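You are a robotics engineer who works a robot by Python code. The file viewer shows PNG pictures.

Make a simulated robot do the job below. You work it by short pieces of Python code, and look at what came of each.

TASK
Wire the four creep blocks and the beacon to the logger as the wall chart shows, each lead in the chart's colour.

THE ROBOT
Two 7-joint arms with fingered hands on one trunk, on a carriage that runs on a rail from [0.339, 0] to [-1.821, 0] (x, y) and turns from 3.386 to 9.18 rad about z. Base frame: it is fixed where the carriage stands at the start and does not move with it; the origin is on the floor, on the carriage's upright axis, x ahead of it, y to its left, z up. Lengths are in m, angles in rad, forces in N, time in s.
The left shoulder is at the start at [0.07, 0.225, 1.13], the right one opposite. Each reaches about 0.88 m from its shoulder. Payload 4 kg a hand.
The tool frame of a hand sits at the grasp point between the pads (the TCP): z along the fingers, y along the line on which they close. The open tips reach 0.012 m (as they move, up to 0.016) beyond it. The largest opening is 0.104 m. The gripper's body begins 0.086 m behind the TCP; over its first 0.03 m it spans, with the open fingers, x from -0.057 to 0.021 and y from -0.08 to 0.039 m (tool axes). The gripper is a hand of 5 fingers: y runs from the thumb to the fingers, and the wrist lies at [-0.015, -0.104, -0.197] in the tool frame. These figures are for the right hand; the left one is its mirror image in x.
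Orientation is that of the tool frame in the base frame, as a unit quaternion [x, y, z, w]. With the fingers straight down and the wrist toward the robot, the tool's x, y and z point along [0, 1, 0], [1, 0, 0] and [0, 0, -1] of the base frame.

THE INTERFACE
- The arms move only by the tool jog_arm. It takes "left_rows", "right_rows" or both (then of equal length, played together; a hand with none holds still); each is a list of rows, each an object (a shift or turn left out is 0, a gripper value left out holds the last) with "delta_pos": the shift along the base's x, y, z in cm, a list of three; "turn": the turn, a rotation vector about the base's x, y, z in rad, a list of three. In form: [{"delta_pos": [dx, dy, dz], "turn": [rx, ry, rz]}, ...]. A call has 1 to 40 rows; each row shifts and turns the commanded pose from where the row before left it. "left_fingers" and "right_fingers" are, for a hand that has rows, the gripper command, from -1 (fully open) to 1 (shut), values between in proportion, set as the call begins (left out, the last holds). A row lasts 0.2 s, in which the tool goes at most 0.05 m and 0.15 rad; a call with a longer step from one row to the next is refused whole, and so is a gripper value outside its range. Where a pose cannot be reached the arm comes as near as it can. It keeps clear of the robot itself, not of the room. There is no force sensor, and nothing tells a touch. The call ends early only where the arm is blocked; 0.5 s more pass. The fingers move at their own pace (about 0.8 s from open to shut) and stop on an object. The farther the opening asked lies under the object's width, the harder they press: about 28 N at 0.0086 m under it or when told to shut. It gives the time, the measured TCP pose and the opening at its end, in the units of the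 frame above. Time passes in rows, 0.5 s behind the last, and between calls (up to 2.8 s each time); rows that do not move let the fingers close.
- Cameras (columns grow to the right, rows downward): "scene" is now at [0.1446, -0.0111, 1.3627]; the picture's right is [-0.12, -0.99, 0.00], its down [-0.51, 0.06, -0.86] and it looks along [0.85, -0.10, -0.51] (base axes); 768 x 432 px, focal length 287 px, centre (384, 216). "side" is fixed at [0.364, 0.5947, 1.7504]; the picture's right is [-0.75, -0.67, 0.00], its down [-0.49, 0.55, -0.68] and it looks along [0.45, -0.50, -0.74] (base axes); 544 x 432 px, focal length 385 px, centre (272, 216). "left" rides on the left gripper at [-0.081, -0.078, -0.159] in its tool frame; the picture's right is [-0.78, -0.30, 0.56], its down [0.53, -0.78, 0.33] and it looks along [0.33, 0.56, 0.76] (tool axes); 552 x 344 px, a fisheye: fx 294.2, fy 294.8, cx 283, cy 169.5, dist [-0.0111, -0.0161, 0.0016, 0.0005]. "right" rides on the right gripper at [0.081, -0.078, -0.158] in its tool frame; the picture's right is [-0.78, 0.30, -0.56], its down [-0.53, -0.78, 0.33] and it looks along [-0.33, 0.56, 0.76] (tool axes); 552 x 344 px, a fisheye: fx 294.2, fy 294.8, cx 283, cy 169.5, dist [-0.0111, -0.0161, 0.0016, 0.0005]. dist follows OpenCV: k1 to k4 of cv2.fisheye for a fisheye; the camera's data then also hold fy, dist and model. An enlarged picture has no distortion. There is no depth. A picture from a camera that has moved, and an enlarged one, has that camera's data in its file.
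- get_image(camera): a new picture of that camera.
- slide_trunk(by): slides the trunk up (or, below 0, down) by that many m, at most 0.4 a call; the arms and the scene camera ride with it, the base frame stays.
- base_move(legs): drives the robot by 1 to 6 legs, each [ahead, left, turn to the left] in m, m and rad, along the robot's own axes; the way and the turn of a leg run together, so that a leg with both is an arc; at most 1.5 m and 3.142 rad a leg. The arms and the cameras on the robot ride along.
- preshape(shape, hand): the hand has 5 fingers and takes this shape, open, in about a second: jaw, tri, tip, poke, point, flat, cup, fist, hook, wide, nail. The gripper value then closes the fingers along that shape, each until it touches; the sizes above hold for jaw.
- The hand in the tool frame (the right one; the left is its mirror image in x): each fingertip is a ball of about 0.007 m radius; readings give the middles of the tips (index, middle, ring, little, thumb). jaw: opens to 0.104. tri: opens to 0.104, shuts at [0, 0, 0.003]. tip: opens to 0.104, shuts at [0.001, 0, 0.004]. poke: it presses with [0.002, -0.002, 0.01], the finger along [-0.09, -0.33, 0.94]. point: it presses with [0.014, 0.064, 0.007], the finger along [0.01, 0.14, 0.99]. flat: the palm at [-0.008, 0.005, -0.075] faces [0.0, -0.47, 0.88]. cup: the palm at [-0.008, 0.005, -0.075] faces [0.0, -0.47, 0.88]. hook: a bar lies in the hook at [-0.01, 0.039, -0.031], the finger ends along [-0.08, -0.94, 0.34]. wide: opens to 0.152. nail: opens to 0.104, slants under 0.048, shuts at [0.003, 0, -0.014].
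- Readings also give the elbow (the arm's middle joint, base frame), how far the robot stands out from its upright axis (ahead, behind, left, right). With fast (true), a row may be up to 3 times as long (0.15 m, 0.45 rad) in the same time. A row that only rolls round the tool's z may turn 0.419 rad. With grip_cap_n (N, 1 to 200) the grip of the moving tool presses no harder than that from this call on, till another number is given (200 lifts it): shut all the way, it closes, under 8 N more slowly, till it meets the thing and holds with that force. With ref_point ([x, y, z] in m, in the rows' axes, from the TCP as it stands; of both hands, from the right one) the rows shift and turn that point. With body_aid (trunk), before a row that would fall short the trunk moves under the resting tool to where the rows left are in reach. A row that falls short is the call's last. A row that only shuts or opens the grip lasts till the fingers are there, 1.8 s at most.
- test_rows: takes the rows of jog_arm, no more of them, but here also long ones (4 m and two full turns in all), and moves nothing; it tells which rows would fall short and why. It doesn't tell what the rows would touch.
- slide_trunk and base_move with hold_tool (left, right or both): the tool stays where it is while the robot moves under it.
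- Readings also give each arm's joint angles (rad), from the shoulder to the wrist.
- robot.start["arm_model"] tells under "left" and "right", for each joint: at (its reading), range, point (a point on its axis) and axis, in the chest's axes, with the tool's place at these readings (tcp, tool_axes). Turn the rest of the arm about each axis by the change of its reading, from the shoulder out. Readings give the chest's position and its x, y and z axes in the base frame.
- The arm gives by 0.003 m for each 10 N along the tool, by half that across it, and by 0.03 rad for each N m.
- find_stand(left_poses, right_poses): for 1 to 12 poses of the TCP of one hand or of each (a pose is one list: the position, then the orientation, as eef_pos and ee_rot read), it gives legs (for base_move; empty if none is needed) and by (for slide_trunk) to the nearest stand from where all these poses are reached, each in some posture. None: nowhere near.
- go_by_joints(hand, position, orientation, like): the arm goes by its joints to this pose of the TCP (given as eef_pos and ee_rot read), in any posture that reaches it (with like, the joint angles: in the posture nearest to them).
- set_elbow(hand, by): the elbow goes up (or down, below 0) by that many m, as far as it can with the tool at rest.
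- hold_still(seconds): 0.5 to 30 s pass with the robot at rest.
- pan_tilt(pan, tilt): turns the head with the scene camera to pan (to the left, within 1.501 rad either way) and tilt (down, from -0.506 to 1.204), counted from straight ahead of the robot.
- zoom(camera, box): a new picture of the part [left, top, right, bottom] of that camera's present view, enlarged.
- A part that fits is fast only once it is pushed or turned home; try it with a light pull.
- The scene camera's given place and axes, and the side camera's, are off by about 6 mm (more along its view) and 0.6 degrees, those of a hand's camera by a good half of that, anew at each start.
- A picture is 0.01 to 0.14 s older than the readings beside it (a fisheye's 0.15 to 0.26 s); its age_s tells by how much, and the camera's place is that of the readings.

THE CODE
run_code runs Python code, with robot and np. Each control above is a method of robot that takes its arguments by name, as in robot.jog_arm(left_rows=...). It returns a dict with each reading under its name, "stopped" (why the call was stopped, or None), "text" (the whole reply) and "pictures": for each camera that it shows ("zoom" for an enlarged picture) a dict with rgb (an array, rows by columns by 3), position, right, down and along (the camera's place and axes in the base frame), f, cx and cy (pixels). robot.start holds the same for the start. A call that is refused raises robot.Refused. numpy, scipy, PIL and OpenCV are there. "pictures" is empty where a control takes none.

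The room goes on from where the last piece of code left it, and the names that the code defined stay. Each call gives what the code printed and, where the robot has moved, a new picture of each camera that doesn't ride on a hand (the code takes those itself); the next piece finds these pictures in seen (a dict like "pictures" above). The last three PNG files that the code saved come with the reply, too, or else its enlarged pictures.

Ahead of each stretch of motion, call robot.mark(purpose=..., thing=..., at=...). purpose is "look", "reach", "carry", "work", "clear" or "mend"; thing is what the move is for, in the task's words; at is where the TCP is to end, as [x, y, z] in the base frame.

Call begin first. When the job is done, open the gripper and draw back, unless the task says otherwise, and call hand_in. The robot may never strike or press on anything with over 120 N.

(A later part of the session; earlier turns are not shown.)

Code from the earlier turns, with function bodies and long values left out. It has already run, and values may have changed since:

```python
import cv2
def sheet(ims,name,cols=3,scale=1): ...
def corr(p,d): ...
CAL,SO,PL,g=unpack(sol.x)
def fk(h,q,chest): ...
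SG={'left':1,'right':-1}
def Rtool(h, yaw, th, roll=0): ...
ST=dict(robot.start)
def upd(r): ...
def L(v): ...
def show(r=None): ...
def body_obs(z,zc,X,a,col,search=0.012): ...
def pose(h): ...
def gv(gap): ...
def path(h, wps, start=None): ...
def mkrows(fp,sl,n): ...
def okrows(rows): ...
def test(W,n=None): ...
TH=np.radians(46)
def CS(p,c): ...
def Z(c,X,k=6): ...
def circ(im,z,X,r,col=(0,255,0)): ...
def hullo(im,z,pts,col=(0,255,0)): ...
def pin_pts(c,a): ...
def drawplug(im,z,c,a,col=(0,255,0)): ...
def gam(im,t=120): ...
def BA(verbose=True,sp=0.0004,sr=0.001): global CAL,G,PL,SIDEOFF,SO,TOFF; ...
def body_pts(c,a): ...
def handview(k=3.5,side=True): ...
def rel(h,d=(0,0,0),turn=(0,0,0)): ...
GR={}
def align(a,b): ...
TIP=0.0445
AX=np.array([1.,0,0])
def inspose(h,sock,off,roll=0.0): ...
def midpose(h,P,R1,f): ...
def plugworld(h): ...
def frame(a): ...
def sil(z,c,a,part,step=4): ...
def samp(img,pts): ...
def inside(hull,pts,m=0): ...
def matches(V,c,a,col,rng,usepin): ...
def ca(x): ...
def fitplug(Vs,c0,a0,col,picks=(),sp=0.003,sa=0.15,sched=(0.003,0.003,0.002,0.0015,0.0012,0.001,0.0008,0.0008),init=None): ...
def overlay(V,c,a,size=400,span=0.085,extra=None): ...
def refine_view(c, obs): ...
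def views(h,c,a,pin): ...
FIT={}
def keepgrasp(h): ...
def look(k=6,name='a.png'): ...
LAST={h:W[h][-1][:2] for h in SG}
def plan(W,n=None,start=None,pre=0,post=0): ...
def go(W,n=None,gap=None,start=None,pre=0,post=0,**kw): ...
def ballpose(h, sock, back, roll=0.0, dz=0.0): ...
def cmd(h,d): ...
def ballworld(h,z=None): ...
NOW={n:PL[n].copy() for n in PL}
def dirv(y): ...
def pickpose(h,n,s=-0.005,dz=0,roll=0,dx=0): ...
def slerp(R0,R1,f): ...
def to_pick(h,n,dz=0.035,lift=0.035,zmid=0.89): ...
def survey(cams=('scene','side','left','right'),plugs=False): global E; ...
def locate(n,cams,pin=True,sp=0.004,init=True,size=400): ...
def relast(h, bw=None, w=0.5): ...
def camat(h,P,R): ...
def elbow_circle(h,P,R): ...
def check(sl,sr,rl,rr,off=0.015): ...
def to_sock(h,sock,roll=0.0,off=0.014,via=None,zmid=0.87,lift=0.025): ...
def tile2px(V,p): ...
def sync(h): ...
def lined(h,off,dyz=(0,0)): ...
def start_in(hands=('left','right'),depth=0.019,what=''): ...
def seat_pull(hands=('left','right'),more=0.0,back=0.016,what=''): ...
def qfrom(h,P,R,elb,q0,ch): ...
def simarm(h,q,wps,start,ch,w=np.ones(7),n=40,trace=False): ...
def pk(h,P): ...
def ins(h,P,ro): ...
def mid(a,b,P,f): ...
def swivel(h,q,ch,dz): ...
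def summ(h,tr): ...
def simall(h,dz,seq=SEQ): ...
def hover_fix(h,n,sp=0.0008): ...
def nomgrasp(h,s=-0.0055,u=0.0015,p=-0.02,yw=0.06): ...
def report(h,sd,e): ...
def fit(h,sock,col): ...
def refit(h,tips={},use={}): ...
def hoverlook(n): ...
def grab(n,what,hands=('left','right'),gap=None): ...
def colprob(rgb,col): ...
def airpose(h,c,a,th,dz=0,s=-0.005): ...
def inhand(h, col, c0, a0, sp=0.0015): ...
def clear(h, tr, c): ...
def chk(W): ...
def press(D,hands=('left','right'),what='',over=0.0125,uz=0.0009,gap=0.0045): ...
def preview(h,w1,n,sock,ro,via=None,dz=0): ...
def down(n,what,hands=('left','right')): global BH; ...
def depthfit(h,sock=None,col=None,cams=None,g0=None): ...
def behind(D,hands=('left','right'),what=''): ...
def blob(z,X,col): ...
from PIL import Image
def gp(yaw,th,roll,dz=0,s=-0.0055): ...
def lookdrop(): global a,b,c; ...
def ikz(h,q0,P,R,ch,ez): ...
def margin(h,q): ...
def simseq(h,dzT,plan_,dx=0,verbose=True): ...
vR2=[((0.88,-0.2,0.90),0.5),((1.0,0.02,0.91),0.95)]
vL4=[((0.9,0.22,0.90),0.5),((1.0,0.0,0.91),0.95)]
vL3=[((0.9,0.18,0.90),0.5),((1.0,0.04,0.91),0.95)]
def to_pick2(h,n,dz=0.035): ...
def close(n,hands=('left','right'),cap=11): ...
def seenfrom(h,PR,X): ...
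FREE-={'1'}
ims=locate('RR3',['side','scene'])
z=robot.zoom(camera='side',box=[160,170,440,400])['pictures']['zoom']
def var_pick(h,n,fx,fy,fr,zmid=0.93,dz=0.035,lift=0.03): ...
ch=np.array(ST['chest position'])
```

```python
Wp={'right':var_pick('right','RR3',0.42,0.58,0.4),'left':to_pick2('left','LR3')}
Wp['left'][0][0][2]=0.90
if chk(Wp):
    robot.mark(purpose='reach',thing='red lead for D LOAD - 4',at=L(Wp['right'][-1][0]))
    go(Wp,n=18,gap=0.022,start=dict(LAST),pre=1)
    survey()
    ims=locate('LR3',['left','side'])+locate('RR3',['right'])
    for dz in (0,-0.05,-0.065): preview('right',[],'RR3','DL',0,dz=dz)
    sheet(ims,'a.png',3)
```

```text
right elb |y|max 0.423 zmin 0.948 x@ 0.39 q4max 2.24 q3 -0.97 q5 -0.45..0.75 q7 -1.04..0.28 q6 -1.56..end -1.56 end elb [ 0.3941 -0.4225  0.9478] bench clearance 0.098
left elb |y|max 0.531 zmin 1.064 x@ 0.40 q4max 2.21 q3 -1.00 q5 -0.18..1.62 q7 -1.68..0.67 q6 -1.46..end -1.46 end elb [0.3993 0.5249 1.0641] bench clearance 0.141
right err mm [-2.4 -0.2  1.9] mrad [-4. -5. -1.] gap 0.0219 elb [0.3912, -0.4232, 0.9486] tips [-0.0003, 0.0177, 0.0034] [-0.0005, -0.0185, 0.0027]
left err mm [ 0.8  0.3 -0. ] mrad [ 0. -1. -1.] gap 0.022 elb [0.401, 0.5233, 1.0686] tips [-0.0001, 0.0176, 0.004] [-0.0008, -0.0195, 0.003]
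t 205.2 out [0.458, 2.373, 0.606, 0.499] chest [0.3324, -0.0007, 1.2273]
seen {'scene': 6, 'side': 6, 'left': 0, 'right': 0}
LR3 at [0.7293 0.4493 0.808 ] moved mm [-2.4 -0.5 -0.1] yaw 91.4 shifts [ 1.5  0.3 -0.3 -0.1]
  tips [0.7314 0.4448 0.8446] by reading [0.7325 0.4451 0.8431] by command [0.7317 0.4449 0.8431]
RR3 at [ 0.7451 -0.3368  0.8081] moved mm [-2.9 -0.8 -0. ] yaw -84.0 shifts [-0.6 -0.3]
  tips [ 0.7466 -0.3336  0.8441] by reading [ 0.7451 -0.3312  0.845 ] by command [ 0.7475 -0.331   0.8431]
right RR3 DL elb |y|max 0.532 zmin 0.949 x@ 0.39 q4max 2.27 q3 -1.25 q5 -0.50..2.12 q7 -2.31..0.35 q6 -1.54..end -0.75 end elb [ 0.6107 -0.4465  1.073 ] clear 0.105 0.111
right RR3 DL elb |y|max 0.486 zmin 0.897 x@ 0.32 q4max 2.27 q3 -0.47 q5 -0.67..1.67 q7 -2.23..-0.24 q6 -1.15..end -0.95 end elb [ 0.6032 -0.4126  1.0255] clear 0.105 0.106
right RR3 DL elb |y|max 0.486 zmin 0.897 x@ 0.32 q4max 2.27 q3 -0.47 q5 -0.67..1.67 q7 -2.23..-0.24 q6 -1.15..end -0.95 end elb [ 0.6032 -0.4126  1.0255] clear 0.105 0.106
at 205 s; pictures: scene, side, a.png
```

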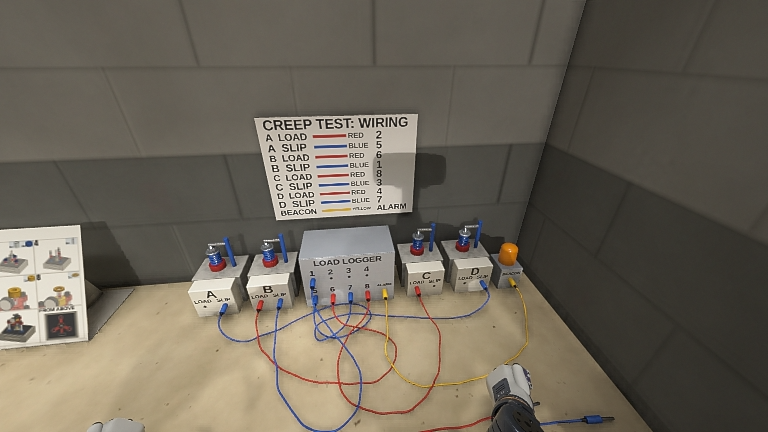

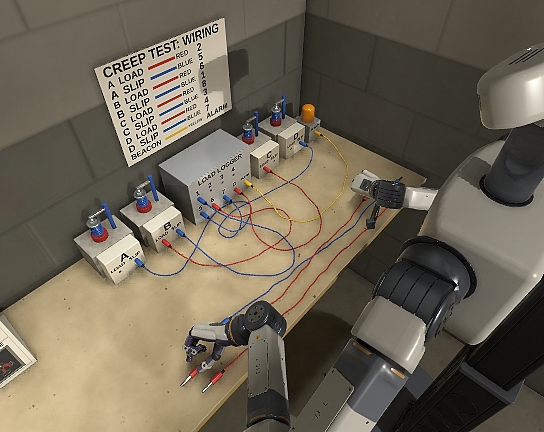

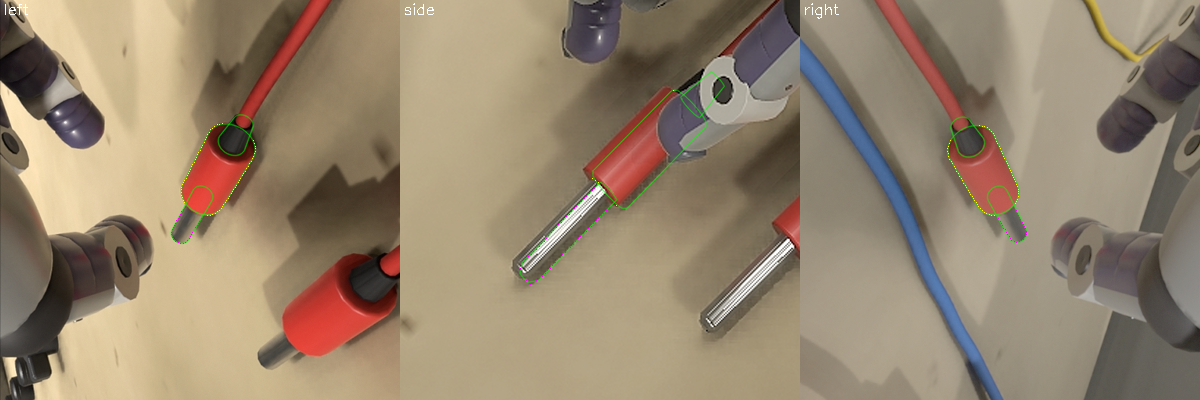

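```python
def simfrom(h,q,start,plan_,verbose=True,first_at_pick=True):
    keep=dict(LAST);g0=GR[h];GR[h]=nomgrasp(h,yw=0.03);ch=np.array(ST['chest position']);LAST[h]=start;res=[]
    try:
        for i,(n,sock,ro,via) in enumerate(plan_):
            N=('L' if h=='left' else 'R')+n
            w1=([] if i==0 and first_at_pick else to_pick(h,N))+[pickpose(h,N)];q,t=simarm(h,q,w1,LAST[h],ch,trace=True,n=24)
            LAST[h]=w1[-1][:2];w2=to_sock(h,sock,ro,via=via)+[ballpose(h,sock,0.035,ro)];q,t2=simarm(h,q,w2,LAST[h],ch,trace=True,n=24);LAST[h]=w2[-1][:2]
            T=np.vstack([t,t2]);mg=np.array([margin(h,r[3:]) for r in T]).min(0)
            r=dict(y1=np.abs(t[:,1]).max(),y2=np.abs(t2[:,1]).max(),mg=mg.min(),j=int(mg.argmin())+1,cl=min(clear(h,t,ch),clear(h,t2,ch)),q6=q[5],q4=q[3],ez=t2[-1,2],pz=t[-1,2]);res.append(r)
            if verbose: print(' ',h,n,sock,'roll',ro,' '.join('%s %.3f'%(k,v) if k!='j' else 'j%d'%v for k,v in r.items()))
    finally:
        LAST.update(keep);GR[h]=g0
    return res
ch=np.array(ST['chest position'])
for dz in (-0.035,-0.042,-0.047,-0.06):
    q=swivel('right',np.array(ST['right_joint angles']),ch,dz);print(dz,fk('right',q,ch)[2][3],q)
    for ro in (0,0.15): simfrom('right',q,LAST['right'],[('R3','DL',ro,None),('B4','CS',ro,None),('R4','2',0,vR2)])
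```

```text
-0.035 [ 0.3555 -0.3526  0.9148] [-0.2092  0.401  -0.3154  2.2311 -0.5654 -1.4169  0.0355]
  right R3 DL roll 0 y1 0.354 y2 0.521 mg 0.241 j4 cl 0.103 q6 -0.816 q4 0.913 ez 1.056 pz 0.917
  right B4 CS roll 0 y1 0.557 y2 0.556 mg 0.252 j4 cl 0.108 q6 -0.497 q4 1.104 ez 1.088 pz 1.082
  right R4 2 roll 0 y1 0.537 y2 0.526 mg 0.087 j4 cl 0.120 q6 -0.315 q4 1.149 ez 1.152 pz 1.068
  right R3 DL roll 0.15 y1 0.354 y2 0.509 mg 0.246 j4 cl 0.103 q6 -0.794 q4 1.012 ez 1.053 pz 0.917
  right B4 CS roll 0.15 y1 0.543 y2 0.544 mg 0.253 j4 cl 0.108 q6 -0.584 q4 1.167 ez 1.071 pz 1.049
  right R4 2 roll 0 y1 0.522 y2 0.511 mg 0.091 j4 cl 0.120 q6 -0.547 q4 1.149 ez 1.078 pz 1.025
-0.042 [ 0.3463 -0.3294  0.9078] [-0.2333  0.3252 -0.2626  2.2311 -0.5883 -1.3714 -0.0355]
  right R3 DL roll 0 y1 0.330 y2 0.517 mg 0.241 j4 cl 0.102 q6 -0.841 q4 0.913 ez 1.050 pz 0.910
  right B4 CS roll 0 y1 0.548 y2 0.549 mg 0.252 j4 cl 0.108 q6 -0.525 q4 1.104 ez 1.080 pz 1.054
  right R4 2 roll 0 y1 0.533 y2 0.522 mg 0.087 j4 cl 0.120 q6 -0.446 q4 1.149 ez 1.110 pz 1.048
  right R3 DL roll 0.15 y1 0.330 y2 0.503 mg 0.246 j4 cl 0.102 q6 -0.820 q4 1.012 ez 1.047 pz 0.910
  right B4 CS roll 0.15 y1 0.526 y2 0.533 mg 0.253 j4 cl 0.108 q6 -0.613 q4 1.167 ez 1.063 pz 1.018
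  right R4 2 roll 0 y1 0.516 y2 0.505 mg 0.091 j4 cl 0.120 q6 -0.577 q4 1.149 ez 1.069 pz 1.015
-0.047 [ 0.3393 -0.3075  0.9028] [-0.2511  0.2559 -0.2175  2.2311 -0.6062 -1.329  -0.0994]
  right R3 DL roll 0 y1 0.308 y2 0.512 mg 0.241 j4 cl 0.102 q6 -0.864 q4 0.913 ez 1.044 pz 0.906
  right B4 CS roll 0 y1 0.531 y2 0.538 mg 0.252 j4 cl 0.108 q6 -0.552 q4 1.104 ez 1.072 pz 1.023
  right R4 2 roll 0 y1 0.530 y2 0.518 mg 0.087 j4 cl 0.120 q6 -0.496 q4 1.149 ez 1.094 pz 1.038
  right R3 DL roll 0.15 y1 0.308 y2 0.497 mg 0.245 j4 cl 0.102 q6 -0.844 q4 1.012 ez 1.042 pz 0.906
  right B4 CS roll 0.15 y1 0.511 y2 0.524 mg 0.253 j4 cl 0.108 q6 -0.642 q4 1.167 ez 1.056 pz 0.991
  right R4 2 roll 0 y1 0.508 y2 0.496 mg 0.091 j4 cl 0.120 q6 -0.605 q4 1.149 ez 1.060 pz 1.005
-0.06 [ 0.3256 -0.2322  0.8956] [-0.2862  0.024  -0.0806  2.2311 -0.6459 -1.1835 -0.3102]
  right R3 DL roll 0 y1 0.233 y2 0.485 mg 0.241 j4 cl 0.101 q6 -0.946 q4 0.913 ez 1.027 pz 0.899
  right B4 CS roll 0 y1 0.497 y2 0.513 mg 0.252 j4 cl 0.108 q6 -0.668 q4 1.104 ez 1.042 pz 0.946
  right R4 2 roll 0 y1 0.498 y2 0.481 mg 0.087 j4 cl 0.115 q6 -0.640 q4 1.149 ez 1.050 pz 0.990
  right R3 DL roll 0.15 y1 0.233 y2 0.469 mg 0.245 j4 cl 0.101 q6 -0.929 q4 1.012 ez 1.023 pz 0.899
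  right B4 CS roll 0.15 y1 0.478 y2 0.495 mg 0.253 j4 cl 0.108 q6 -0.748 q4 1.167 ez 1.030 pz 0.934
  right R4 2 roll 0 y1 0.464 y2 0.439 mg 0.090 j4 cl 0.097 q6 -0.699 q4 1.149 ez 1.033 pz 0.963
at 205 s; pictures: none, as the robot has not moved
```

```python
robot.mark(purpose='reach',thing='red lead for D LOAD - 4',at=L(pickpose('right','RR3')[0]))
r=upd(robot.set_elbow(hand='right',by=-0.06));print(r['stopped'],r['text'][:300]);show()
for ro in (0.15,): simfrom('right',np.array(ST['right_joint angles']),LAST['right'],[('R3','DL',ro,None),('B4','CS',ro,None),('R4','2',0,vR2)])
survey()
NOW['LR3']=np.array([0.7310,0.4493,0.808]);NOW['RR3']=np.array([0.746,-0.3362,0.808])
ok=down('R3','red lead for D LOAD - 4');print(ok)
```

```text
None t: 206.7
left_eef_pos: [0.7326, 0.4427, 0.8453]
left_ee_rot: [0.652, 0.651, 0.275, -0.275]
left_finger_gap: 0.022
left_shape: tip
left_fingertips: [[-0.0001, 0.0176, 0.004], [0.009, -0.0044, -0.047], [0.0252, -0.0074, -0.0557], [0.0358, -0.0082, -0.0614], [-0.0008, -0.0195, 0.003]]
left_joint angles
left tcp [0.7326 0.4427 0.8453] gap 0.022 q [-0.14   1.114 -0.504  2.203 -0.182 -1.463  0.681] elb [0.401  0.5233 1.0686]
right tcp [ 0.7457 -0.3293  0.8465] gap 0.0219 q [-0.281  0.037 -0.087  2.232 -0.641 -1.197 -0.304] elb [ 0.3223 -0.2378  0.8957]
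t 206.7 out [0.458, 2.373, 0.606, 0.343] chest [0.3326, 0.0003, 1.2269]
  right R3 DL roll 0.15 y1 0.237 y2 0.470 mg 0.244 j4 cl 0.101 q6 -0.926 q4 1.012 ez 1.024 pz 0.899
  right B4 CS roll 0.15 y1 0.480 y2 0.496 mg 0.253 j4 cl 0.108 q6 -0.744 q4 1.168 ez 1.031 pz 0.936
  right R4 2 roll 0 y1 0.465 y2 0.443 mg 0.089 j4 cl 0.099 q6 -0.696 q4 1.153 ez 1.034 pz 0.965
seen {'scene': 6, 'side': 6, 'left': 0, 'right': 1}
LR3 moved [-0.1 -0.2  0.1] yaw 91.1 shift [ 0.2 -0.2] tips-cmd [-1.   0.2  0. ] n 103
RR3 moved [0.3 0.2 0.1] yaw -83.9 shift [-0.1 -0.8] tips-cmd [-2.7 -1.7  0.3] n 81
left err mm [ 1.7 -1.1  2.7] mrad [ 1. -1. -5.] gap 0.0221 elb [0.3974, 0.5113, 1.0442] tips [-0.0001, 0.0176, 0.004] [-0.0008, -0.0195, 0.003]
right err mm [0.6 2.2 3.1] mrad [-3. -4.  1.] gap 0.022 elb [0.3239, -0.2949, 0.9005] tips [-0.0003, 0.0177, 0.0034] [-0.0012, -0.0184, 0.0023]
t 207.8 out [0.458, 2.373, 0.592, 0.353] chest [0.3304, -0.0006, 1.2262]
left tips from plug middle [-4.7 -0.3  0.8] n 49
right tips from plug middle [-5.  -0.6  1.7] n 38
True
at 208 s; pictures: scene, side, a.png
```

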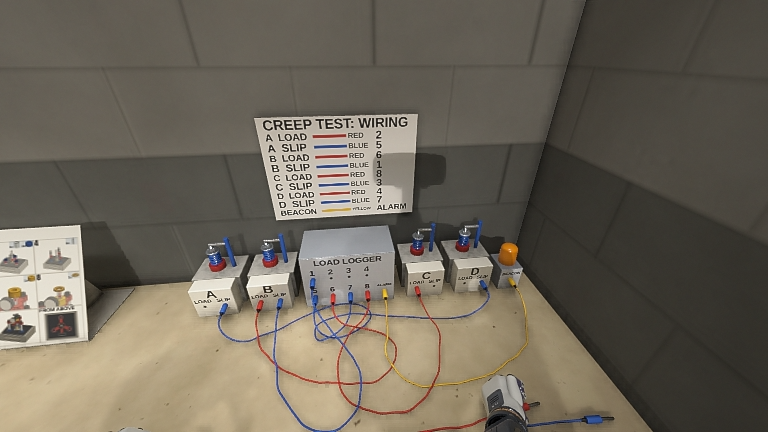

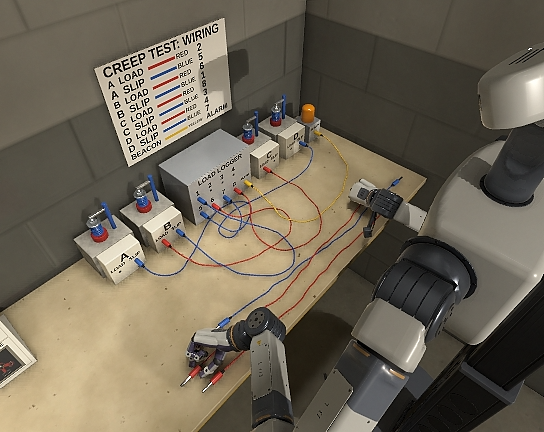

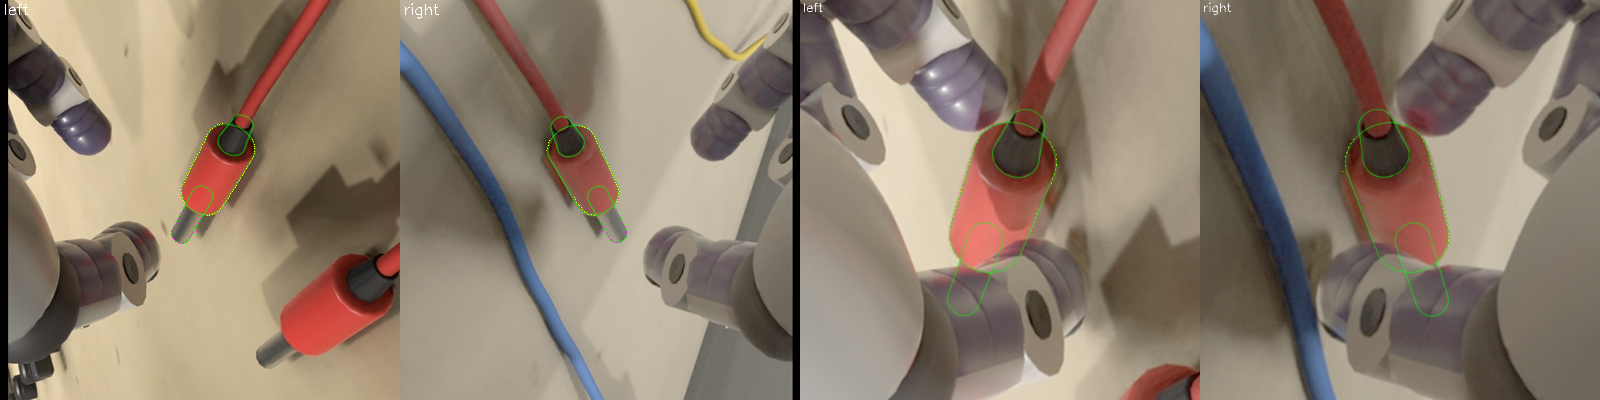

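```python
print(close('R3'))
vL4=[((0.87,0.25,0.91),0.5),((0.985,0.035,0.93),0.92)]
for ro in (0.15,0.25): simfrom('right',np.array(ST['right_joint angles']),LAST['right'],[('R3','DL',ro,None),('B4','CS',ro,None),('R4','2',0,vR2)])
simfrom('left',np.array(ST['left_joint angles']),LAST['left'],[('R3','4',0.1,vL4),('B4','3',0.1,vL3),('R4','AL',0.2,None)])
out=[]
for h,sock,cands in [('right','4',[(1.024,-0.339,0.842)]),('left','DL',[(1.024,-0.04,0.907)])]:
    im=None
    for i,p in enumerate(cands):
      for ro in (0,0.15):
        uv,rgb=seenfrom(h,(np.array(p),Rtool(h,0,TH,ro)),SO[sock]-AX*0.02)
        if im is None: im=gam(rgb)
        print(h,p,uv);cv2.putText(im,str(ro),tuple(uv.astype(int)),0,0.4,(0,255,0),1);cv2.circle(im,tuple(uv.astype(int)),3,(255,0,0),-1)
    out.append(im)
sheet(out,'b.png',2,1.3)
```

```text
left err mm [ 2.8 -1.6  3.9] mrad [ 4. -6. -1.] gap 0.01 elb [0.3994, 0.5106, 1.0442] tips [0.0004, 0.0136, 0.0049] [-0.0002, -0.0125, 0.0029]
right err mm [3. 4. 3.] mrad [ -6. -10.   2.] gap 0.0087 elb [0.3239, -0.2949, 0.9005] tips [-0.0001, 0.0159, 0.005] [-0.0012, -0.012, 0.003]
t 208.5 out [0.458, 2.373, 0.592, 0.353] chest [0.3309, -0.0001, 1.226]
left tips from plug middle [-5.1 -0.6  1.2] n 39
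right tips from plug middle [-6.  -0.1  0.2] n 34
True
  right R3 DL roll 0.15 y1 0.295 y2 0.491 mg 0.248 j4 cl 0.099 q6 -0.865 q4 1.005 ez 1.037 pz 0.902
  right B4 CS roll 0.15 y1 0.505 y2 0.518 mg 0.254 j4 cl 0.108 q6 -0.668 q4 1.161 ez 1.050 pz 0.976
  right R4 2 roll 0 y1 0.501 y2 0.489 mg 0.090 j4 cl 0.119 q6 -0.625 q4 1.144 ez 1.054 pz 0.996
  right R3 DL roll 0.25 y1 0.295 y2 0.481 mg 0.251 j4 cl 0.099 q6 -0.870 q4 1.060 ez 1.035 pz 0.902
  right B4 CS roll 0.25 y1 0.493 y2 0.507 mg 0.255 j4 cl 0.108 q6 -0.743 q4 1.193 ez 1.040 pz 0.963
  right R4 2 roll 0 y1 0.480 y2 0.468 mg 0.093 j4 cl 0.108 q6 -0.662 q4 1.144 ez 1.043 pz 0.979
  left R3 4 roll 0.1 y1 0.511 y2 0.528 mg 0.245 j4 cl 0.104 q6 -0.732 q4 1.171 ez 1.053 pz 1.041
  left B4 3 roll 0.1 y1 0.444 y2 0.445 mg 0.236 j6 cl 0.101 q6 -0.662 q4 1.249 ez 1.074 pz 0.964
  left R4 AL roll 0.2 y1 0.552 y2 0.560 mg 0.057 j4 cl 0.115 q6 -0.742 q4 0.819 ez 1.107 pz 1.091
right (1.024, -0.339, 0.842) [392.  56.]
right (1.024, -0.339, 0.842) [423.  65.]
left (1.024, -0.04, 0.907) [263.  49.]
left (1.024, -0.04, 0.907) [233.  48.]
at 209 s; pictures: scene, side, a.png, b.png
```

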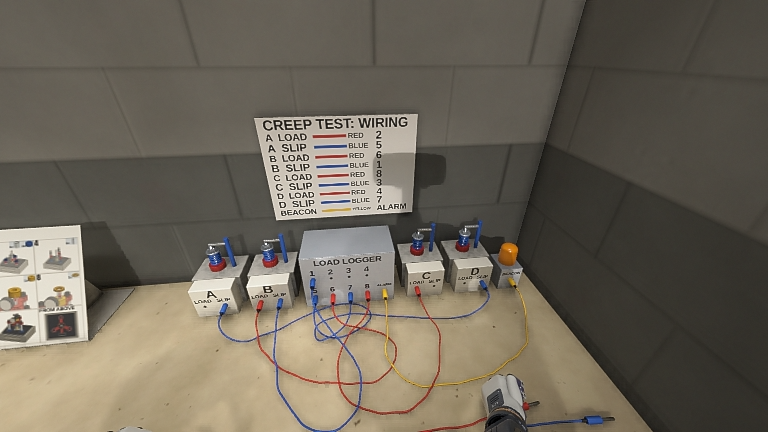

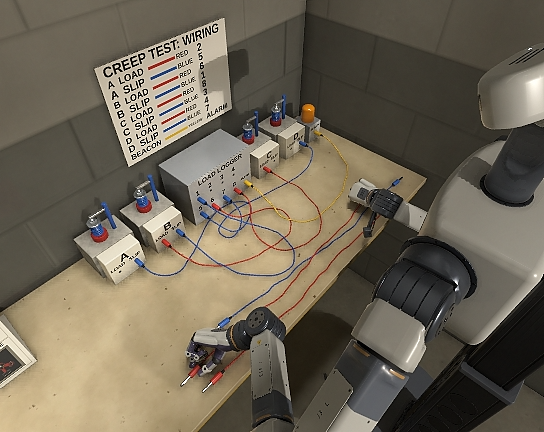

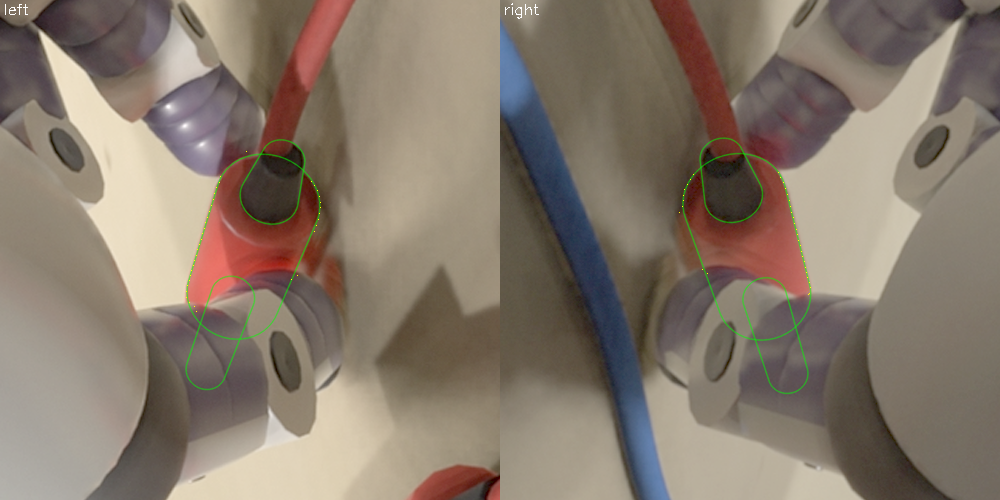

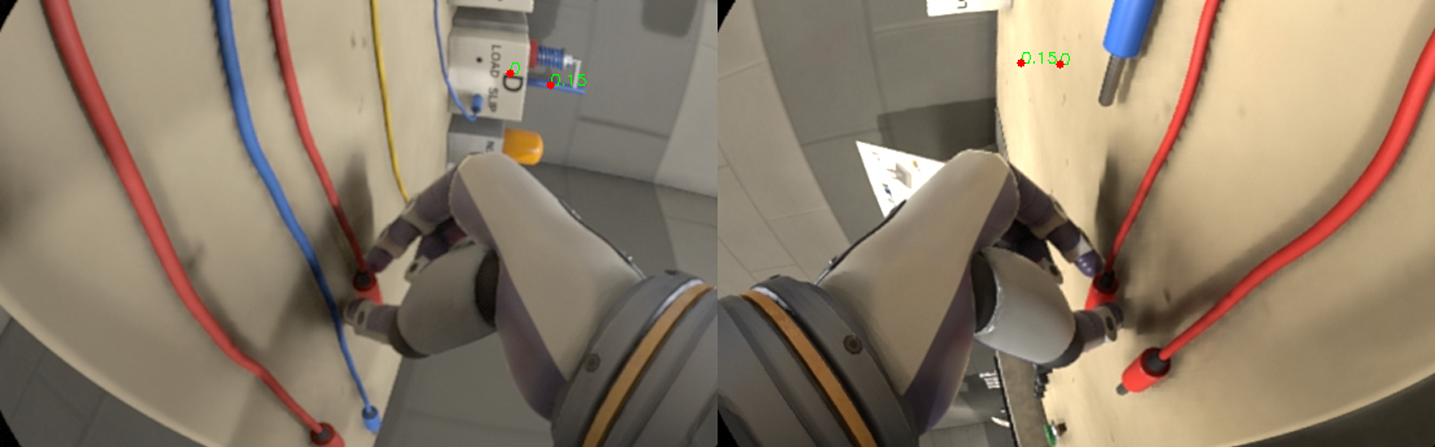

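```python
ROLL={'left':0.1,'right':0.2}
W={'left':to_sock('left','4',ROLL['left'],via=vL4),'right':to_sock('right','DL',ROLL['right'])}
if chk(W):
    robot.mark(purpose='carry',thing='red lead to logger socket 4 and D LOAD',at=L(W['left'][-1][0]))
    go(W,n=21,start=dict(LAST),pre=1)
    survey()
    ims=fit('left','4','R')+fit('right','DL','R')
    sheet(ims,'a.png',4,1.0)
```

```text
left elb |y|max 0.528 zmin 1.013 x@ 0.55 q4max 2.27 q3 -1.09 q5 -0.25..0.84 q7 -0.99..0.69 q6 -1.47..end -0.79 end elb [0.6829 0.2889 1.0461] bench clearance 0.110
right elb |y|max 0.485 zmin 0.900 x@ 0.33 q4max 2.26 q3 -0.61 q5 -0.64..1.46 q7 -2.01..-0.06 q6 -1.28..end -0.90 end elb [ 0.5785 -0.4413  1.032 ] bench clearance 0.104
left err mm [-0.4  1.7 -1.6] mrad [ 1. -3.  0.] gap 0.0054 elb [0.6824, 0.2902, 1.0458] tips [-0.001, 0.0111, 0.0051] [-0.0002, -0.0112, 0.0026]
right err mm [0.3 2.5 0.2] mrad [3. 3. 1.] gap 0.0066 elb [0.5795, -0.4396, 1.0312] tips [-0.0007, 0.0138, 0.0057] [0.0001, -0.01, 0.003]
t 213.6 out [0.711, 2.373, 0.372, 0.514] chest [0.3319, 0.0003, 1.2263]
seen {'scene': 2, 'side': 6, 'left': 3, 'right': 1}
left 4 tip-socket mm [-11.6   3.1  -2.5] sd [0.3 0.7 0.3] yaw,pitch deg [3.4 0.6] shifts [ 0.2 -0.1  0.1  0.1  0.   0.   0.   0. ] q6 -0.787
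right DL tip-socket mm [-9.2  2.4 -3.5] sd [0.4 0.8 0.5] yaw,pitch deg [-2.7 -2.2] shifts [ 0. -0.  0.  0.  0.  0.  0.  0.] q6 -0.902
at 214 s; pictures: scene, side, a.png
```

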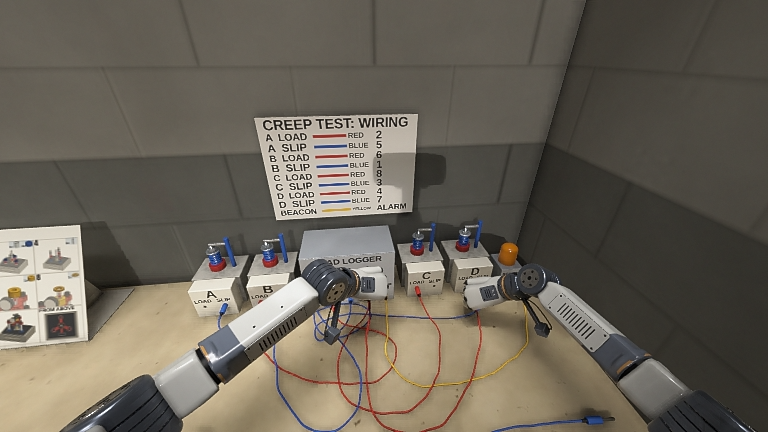

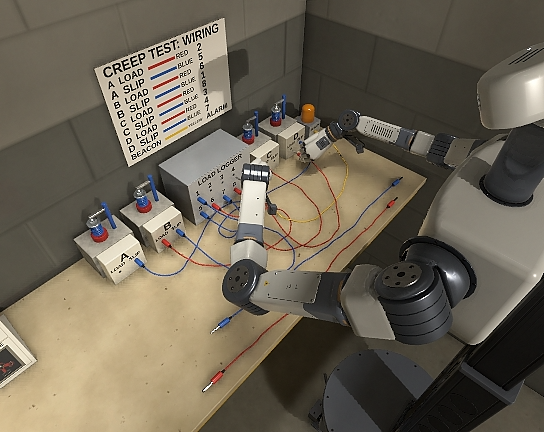

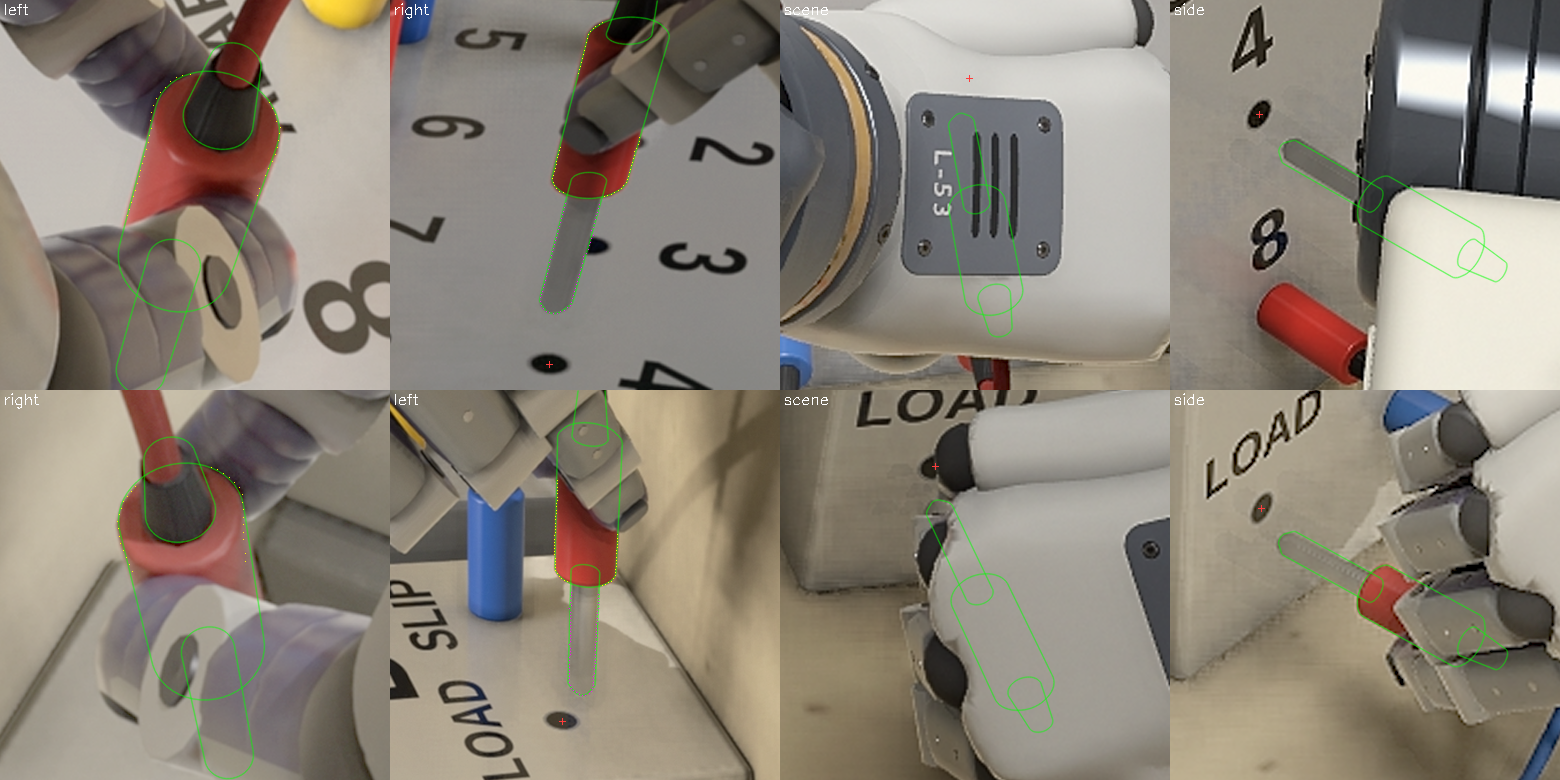

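```python
o={h:FIT[h][0]+FIT[h][1]*TIP for h in SG}
i1=refit('left',use={'side':0.017});i2=refit('right',use={'side':0.02})
dd={h:np.linalg.norm(FIT[h][0]+FIT[h][1]*TIP-o[h]) for h in SG};print(dd)
ims=[cv2.resize(i,(400,400)) for i in (i1[3],i2[3])]
if max(dd.values())<0.0015:
    D=start_in(depth=0.015,what='red lead into logger socket 4 and D LOAD');FREE-={'4','DL'}
    ims=D['left'][1]+[ims[0]]+D['right'][1]+[ims[1]]
sheet(ims,'a.png',4,1.0)
```

```text
left 4 tip-socket mm [-11.7   2.5  -2.4] sd [0.3 0.4 0.3] yaw,pitch deg [2.9 0.6] shifts [ 0.3  0.1  0.1  0.1  0.  -0.   0.2 -0.1] q6 -0.787
right DL tip-socket mm [-9.2  2.8 -3.4] sd [0.4 0.7 0.5] yaw,pitch deg [-2.4 -2.1] shifts [ 0.  -0.   0.  -0.  -0.   0.  -0.1 -0. ] q6 -0.902
{'left': np.float64(0.0005969130124717743), 'right': np.float64(0.0003317977541510242)}
left err mm [-2.6 -2.1  1.6] mrad [ 2. -3.  6.] gap 0.007 elb [0.6955, 0.273, 1.0614] tips [-0.001, 0.0111, 0.0051] [-0.0002, -0.0112, 0.0026]
right err mm [-3.5  1.1  0.6] mrad [-7. -2.  1.] gap 0.0077 elb [0.5973, -0.426, 1.0341] tips [0.0008, 0.0128, 0.0042] [0.0009, -0.0111, 0.0032]
t 215.9 out [0.733, 2.373, 0.359, 0.499] chest [0.3301, -0.0, 1.2274]
seen {'scene': 2, 'side': 4, 'left': 2, 'right': 0}
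left 4 body to panel mm 18.3 sd 0.7 yaw,pitch [ 1.  -1.7] yz [-0.2  0.9] tips from rear face [10.3 -0.   3.1]
right DL body to panel mm 18.4 sd 0.5 yaw,pitch [-0.5  0.6] yz [ 0. -0.] tips from rear face [ 9.6 -0.6  2.4]
at 216 s; pictures: scene, side, a.png
```

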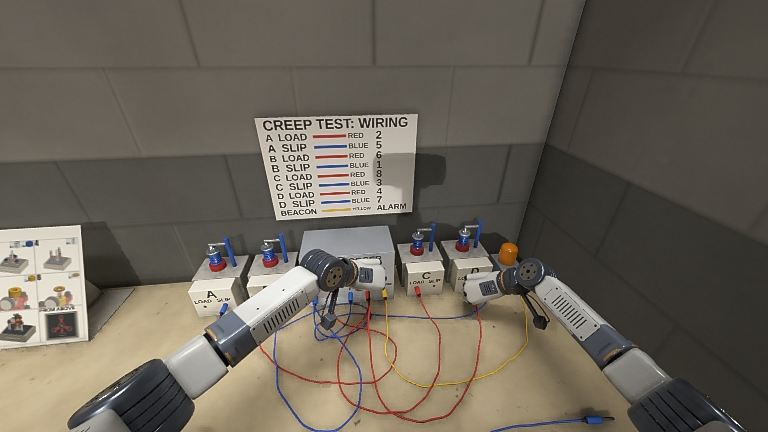

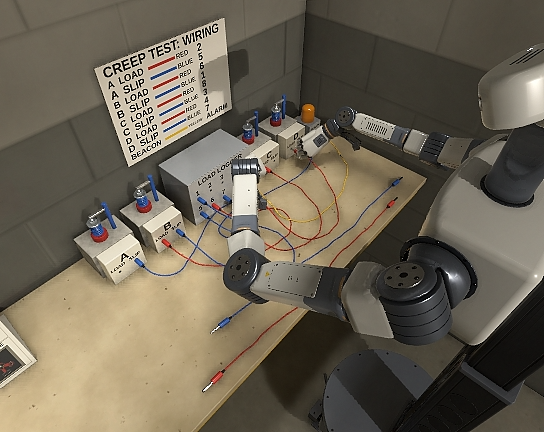

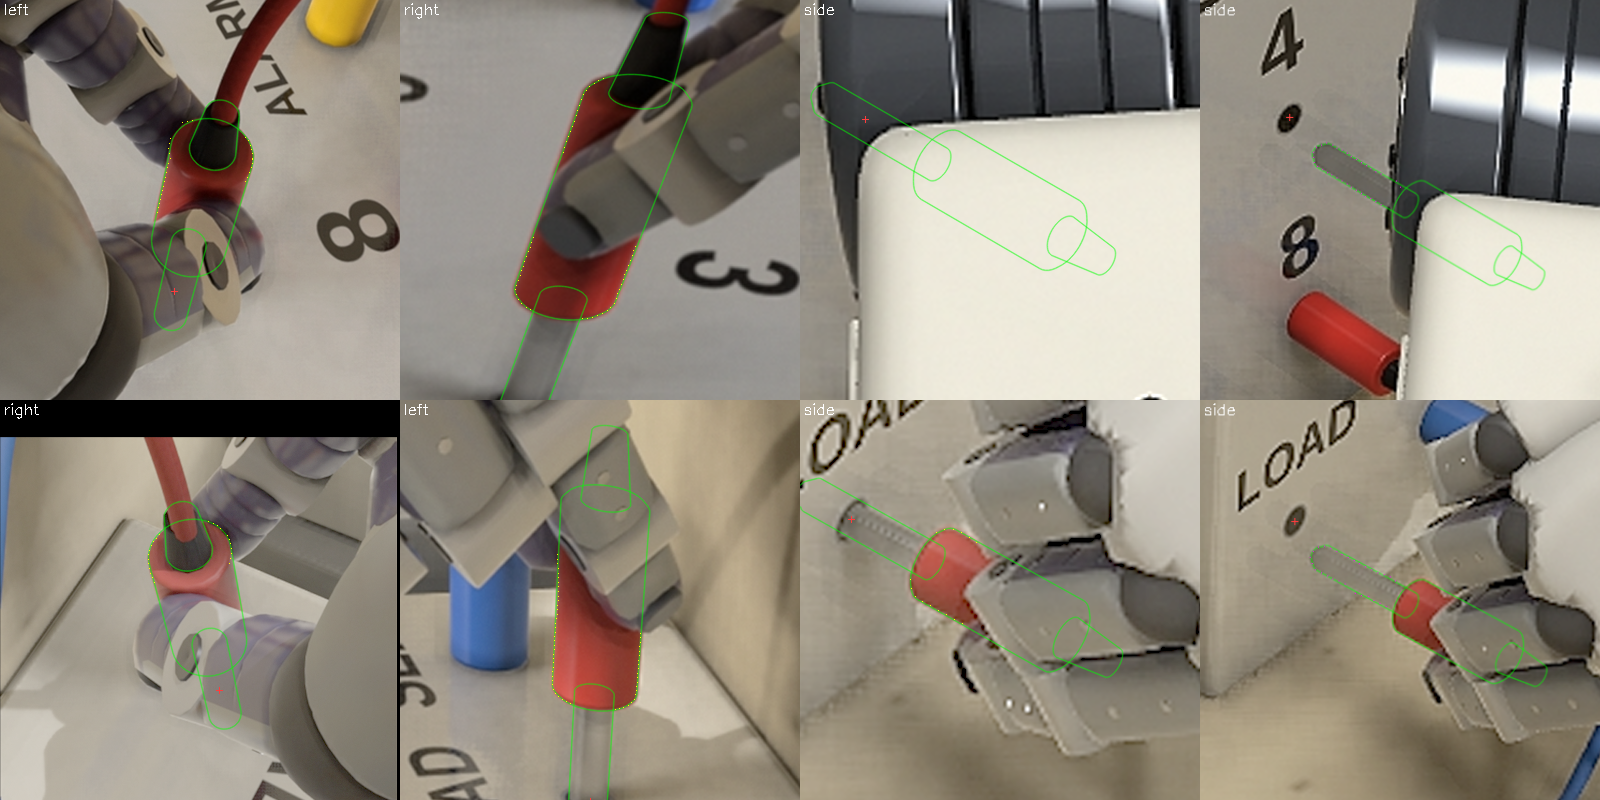

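```python
D=behind(D,what='red plugs in logger socket 4 and D LOAD')
sheet(D['left'][1]+D['right'][1],'a.png',3,1.0)
```

```text
left err mm [-1.8 -1.4  0.4] mrad [-0.  3.  1.] gap 0.0191 elb [0.6835, 0.2859, 1.0423] tips [-0.0002, 0.0163, 0.0038] [0.0009, -0.0168, 0.0036]
right err mm [-1.2  1.  -0.9] mrad [-4. -2.  5.] gap 0.0175 elb [0.5789, -0.4407, 1.0292] tips [0.0, 0.0172, 0.0054] [0.0001, -0.017, 0.003]
t 218.1 out [0.716, 2.373, 0.368, 0.513] chest [0.3311, 0.0003, 1.2268]
seen {'scene': 2, 'side': 4, 'left': 2, 'right': 0}
left 4 body to panel mm 17.3 sd 0.6 yaw,pitch [-0.2  1.1] yz [ 0.2 -0.7] tips from rear face [-9.8 -2.   2.5]
right DL body to panel mm 17.8 sd 0.5 yaw,pitch [-0.3  0.9] yz [ 0.  -0.4] tips from rear face [-6.8  1.4  0.6]
at 218 s; pictures: scene, side, a.png
```

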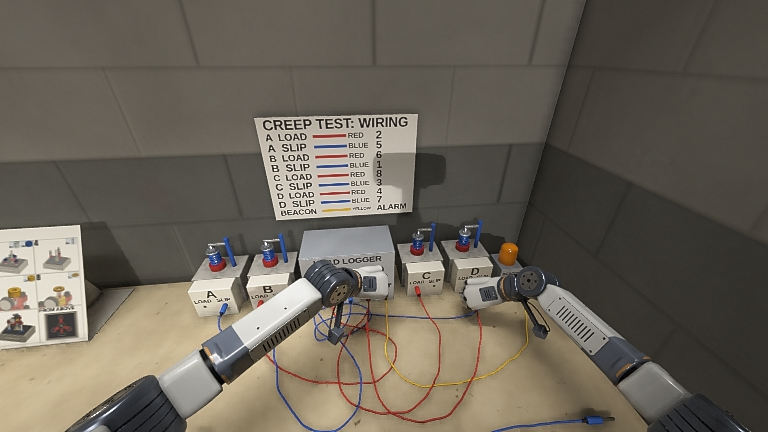

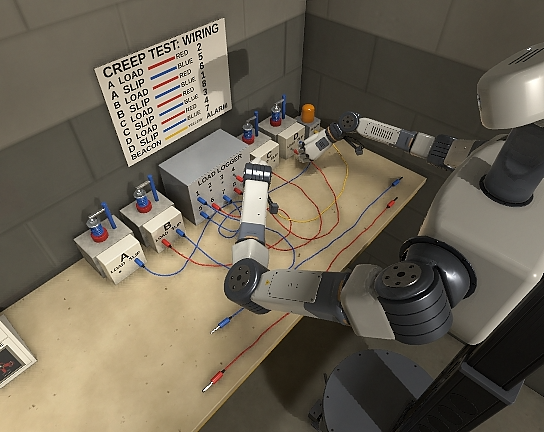

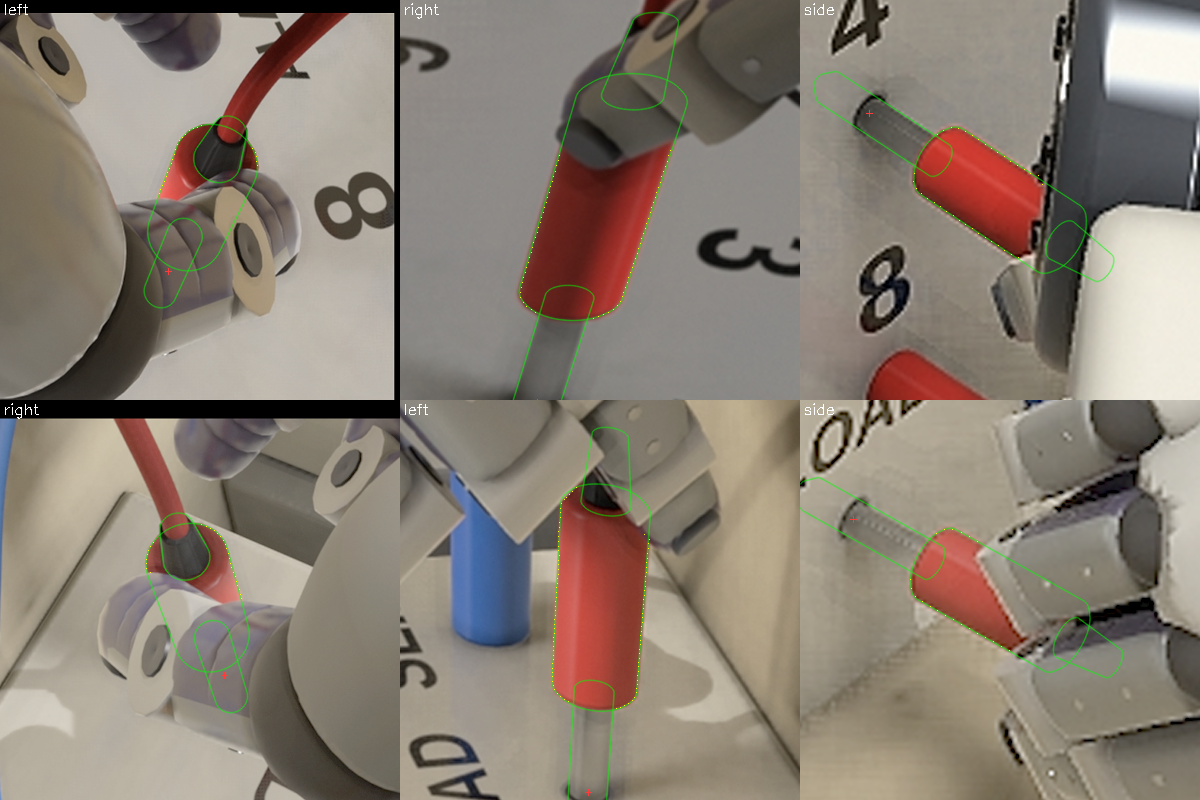

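```python
D=press(D,what='red plugs home in logger socket 4 and D LOAD',uz=0.0011);ims=D['left'][1]+D['right'][1]
if max(D[h][0] for h in D)<0.0003:
    D=seat_pull(back=0.0165,what='light pull on red plugs in socket 4 and D LOAD');ims=D['left'][1]+D['right'][1]
sheet(ims,'a.png',3,1.0)
```

```text
left err mm [-11.8  -3.8   6.1] mrad [ 1.  7. -2.] gap 0.0033 elb [0.696, 0.2662, 1.0584] tips [-0.002, 0.0063, 0.0041] [-0.0019, -0.011, 0.0025]
right err mm [-9.8  1.1  2.4] mrad [-3.  2.  1.] gap 0.0008 elb [0.6076, -0.4153, 1.0365] tips [0.0012, 0.0067, 0.0054] [0.0002, -0.0105, 0.0024]
t 221.3 out [0.74, 2.373, 0.349, 0.49] chest [0.3245, 0.0003, 1.2261]
seen {'scene': 2, 'side': 4, 'left': 2, 'right': 0}
left 4 body to panel mm 0.0 sd 0.6 yaw,pitch [-0.1  0.6] yz [0.3 0. ] tips from rear face [-0.9 -3.4  4.4]
right DL body to panel mm -0.3 sd 0.5 yaw,pitch [-0.4  0.5] yz [0. 0.] tips from rear face [-1.7  2.4  2.6]
left err mm [ 0.9 -2.9  3.2] mrad [-2. -2.  0.] gap 0.0016 elb [0.692, 0.2751, 1.0548] tips [-0.0012, 0.008, 0.0033] [0.0011, -0.0091, 0.0031]
right err mm [-0.2  1.4  0.4] mrad [-0. -1. -5.] gap 0.0025 elb [0.5962, -0.4252, 1.0323] tips [0.0005, 0.0079, 0.0041] [-0.0014, -0.0102, 0.0031]
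t 222.4 out [0.735, 2.373, 0.358, 0.501] chest [0.3319, -0.0002, 1.2275]
seen {'scene': 2, 'side': 4, 'left': 2, 'right': 0}
left 4 body to panel mm 0.3 sd 0.6 yaw,pitch [0.  1.2] yz [0.5 0.1] tips from rear face [-5.8 -0.9  2.1]
right DL body to panel mm -0.3 sd 0.5 yaw,pitch [0.  0.2] yz [0.1 0.2] tips from rear face [-9.5  0.3  0.4]
at 222 s; pictures: scene, side, a.png
```

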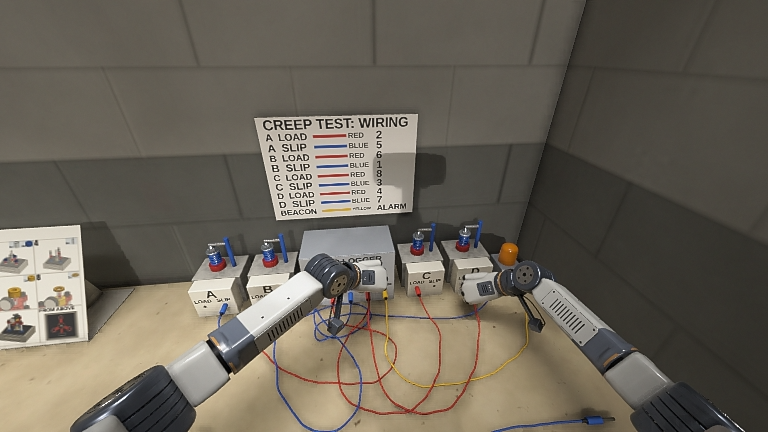

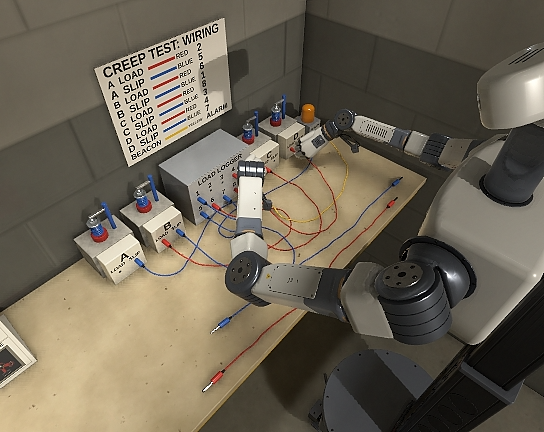

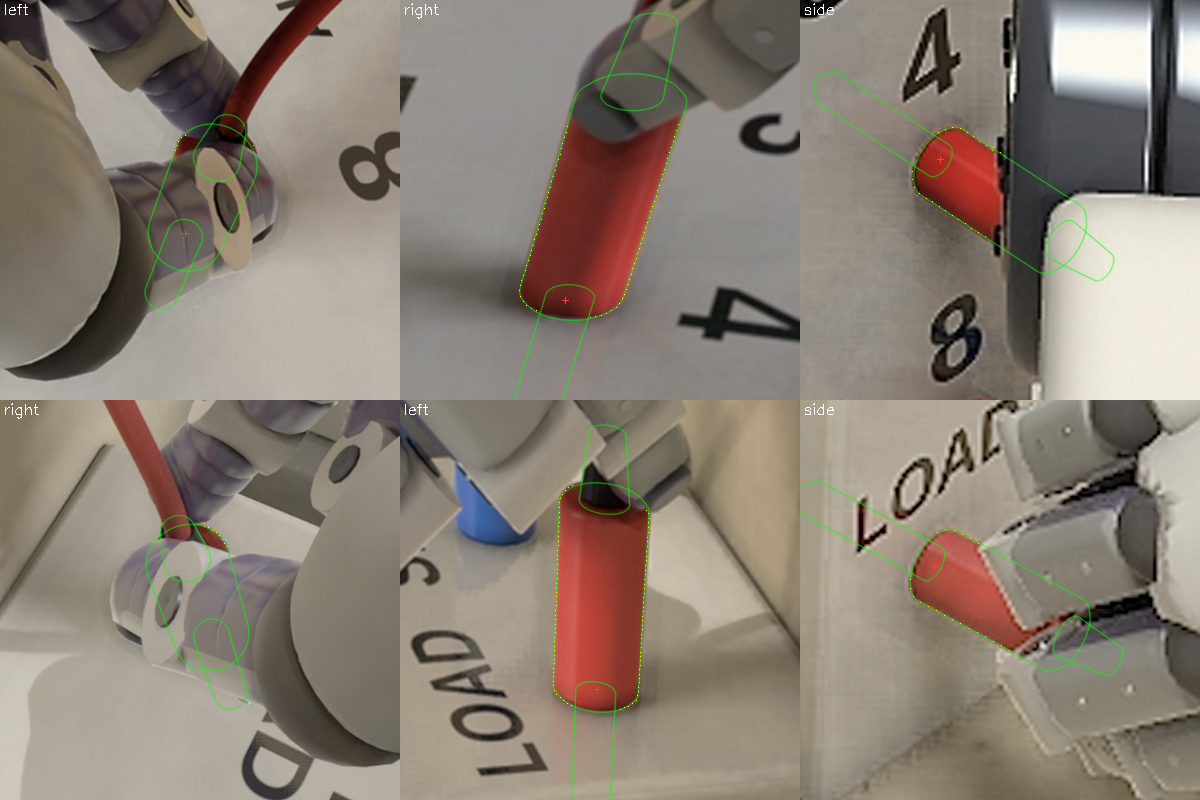

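```python
def gaponly(sock,col,cam,k=6):
    c0=SO[sock]-AX*0.0145;z=Z(cam,c0,k)
    if z is None: return None
    z=corr(z,refine_view(cam,E.get(cam)));V=dict(cam=cam,z=z,pin=None,body=True,sd=0.0003)
    c,a,sd,sa,e=fitplug([V],c0,AX,col,sp=np.array([0.003,0.0002,0.0002]),sa=0.008)
    return (SO[sock][0]-c[0]-0.015)*1000,len(V.get('M',[])),e*1000,overlay(V,c,a,300,0.06)
ims=[]
for cam,lst in [('side',[('4','R'),('8','R'),('1','B'),('7','B'),('6','R'),('DL','R'),('CL','R')]),('right',[('4','R'),('8','R'),('1','B'),('AM','Y'),('CL','R')]),('left',[('DL','R'),('DS','B'),('CL','R'),('AM','Y')])]:
    for s,col in lst:
        r=gaponly(s,col,cam)
        if r: print(cam,s,'gap %.1f'%r[0],r[1],np.round(r[2],1));cv2.putText(r[3],s,(3,290),0,0.6,(255,255,255),2);ims.append(r[3])
sheet(ims,'c.png',5)
```

```text
side 4 gap -0.7 24 [-0.1  0.1]
side 8 gap -0.7 25 [-0.1  0.1]
side 1 gap -0.4 50 [ 0.1 -0.2]
side 7 gap -0.8 46 [-0.  0.]
side 6 gap -0.6 48 [-0.  0.]
side DL gap -0.5 22 [ 0.1 -0.2]
side CL gap -0.2 31 [ 0.1 -0.1]
right 4 gap 1.9 80 [0.4 0.1]
right 8 gap 1.9 94 [0.8 0.1]
right 1 gap 1.6 65 [0.7 0.2]
right AM gap 2.0 101 [1.  0.2]
right CL gap 1.8 69 [1.  0.1]
left DL gap -0.5 99 [0. 0.]
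left DS gap -0.9 19 [-0.  0.]
left CL gap -0.2 84 [-0.1  0. ]
left AM gap 0.0 49 [0.1 0.1]
at 222 s; pictures: c.png
```

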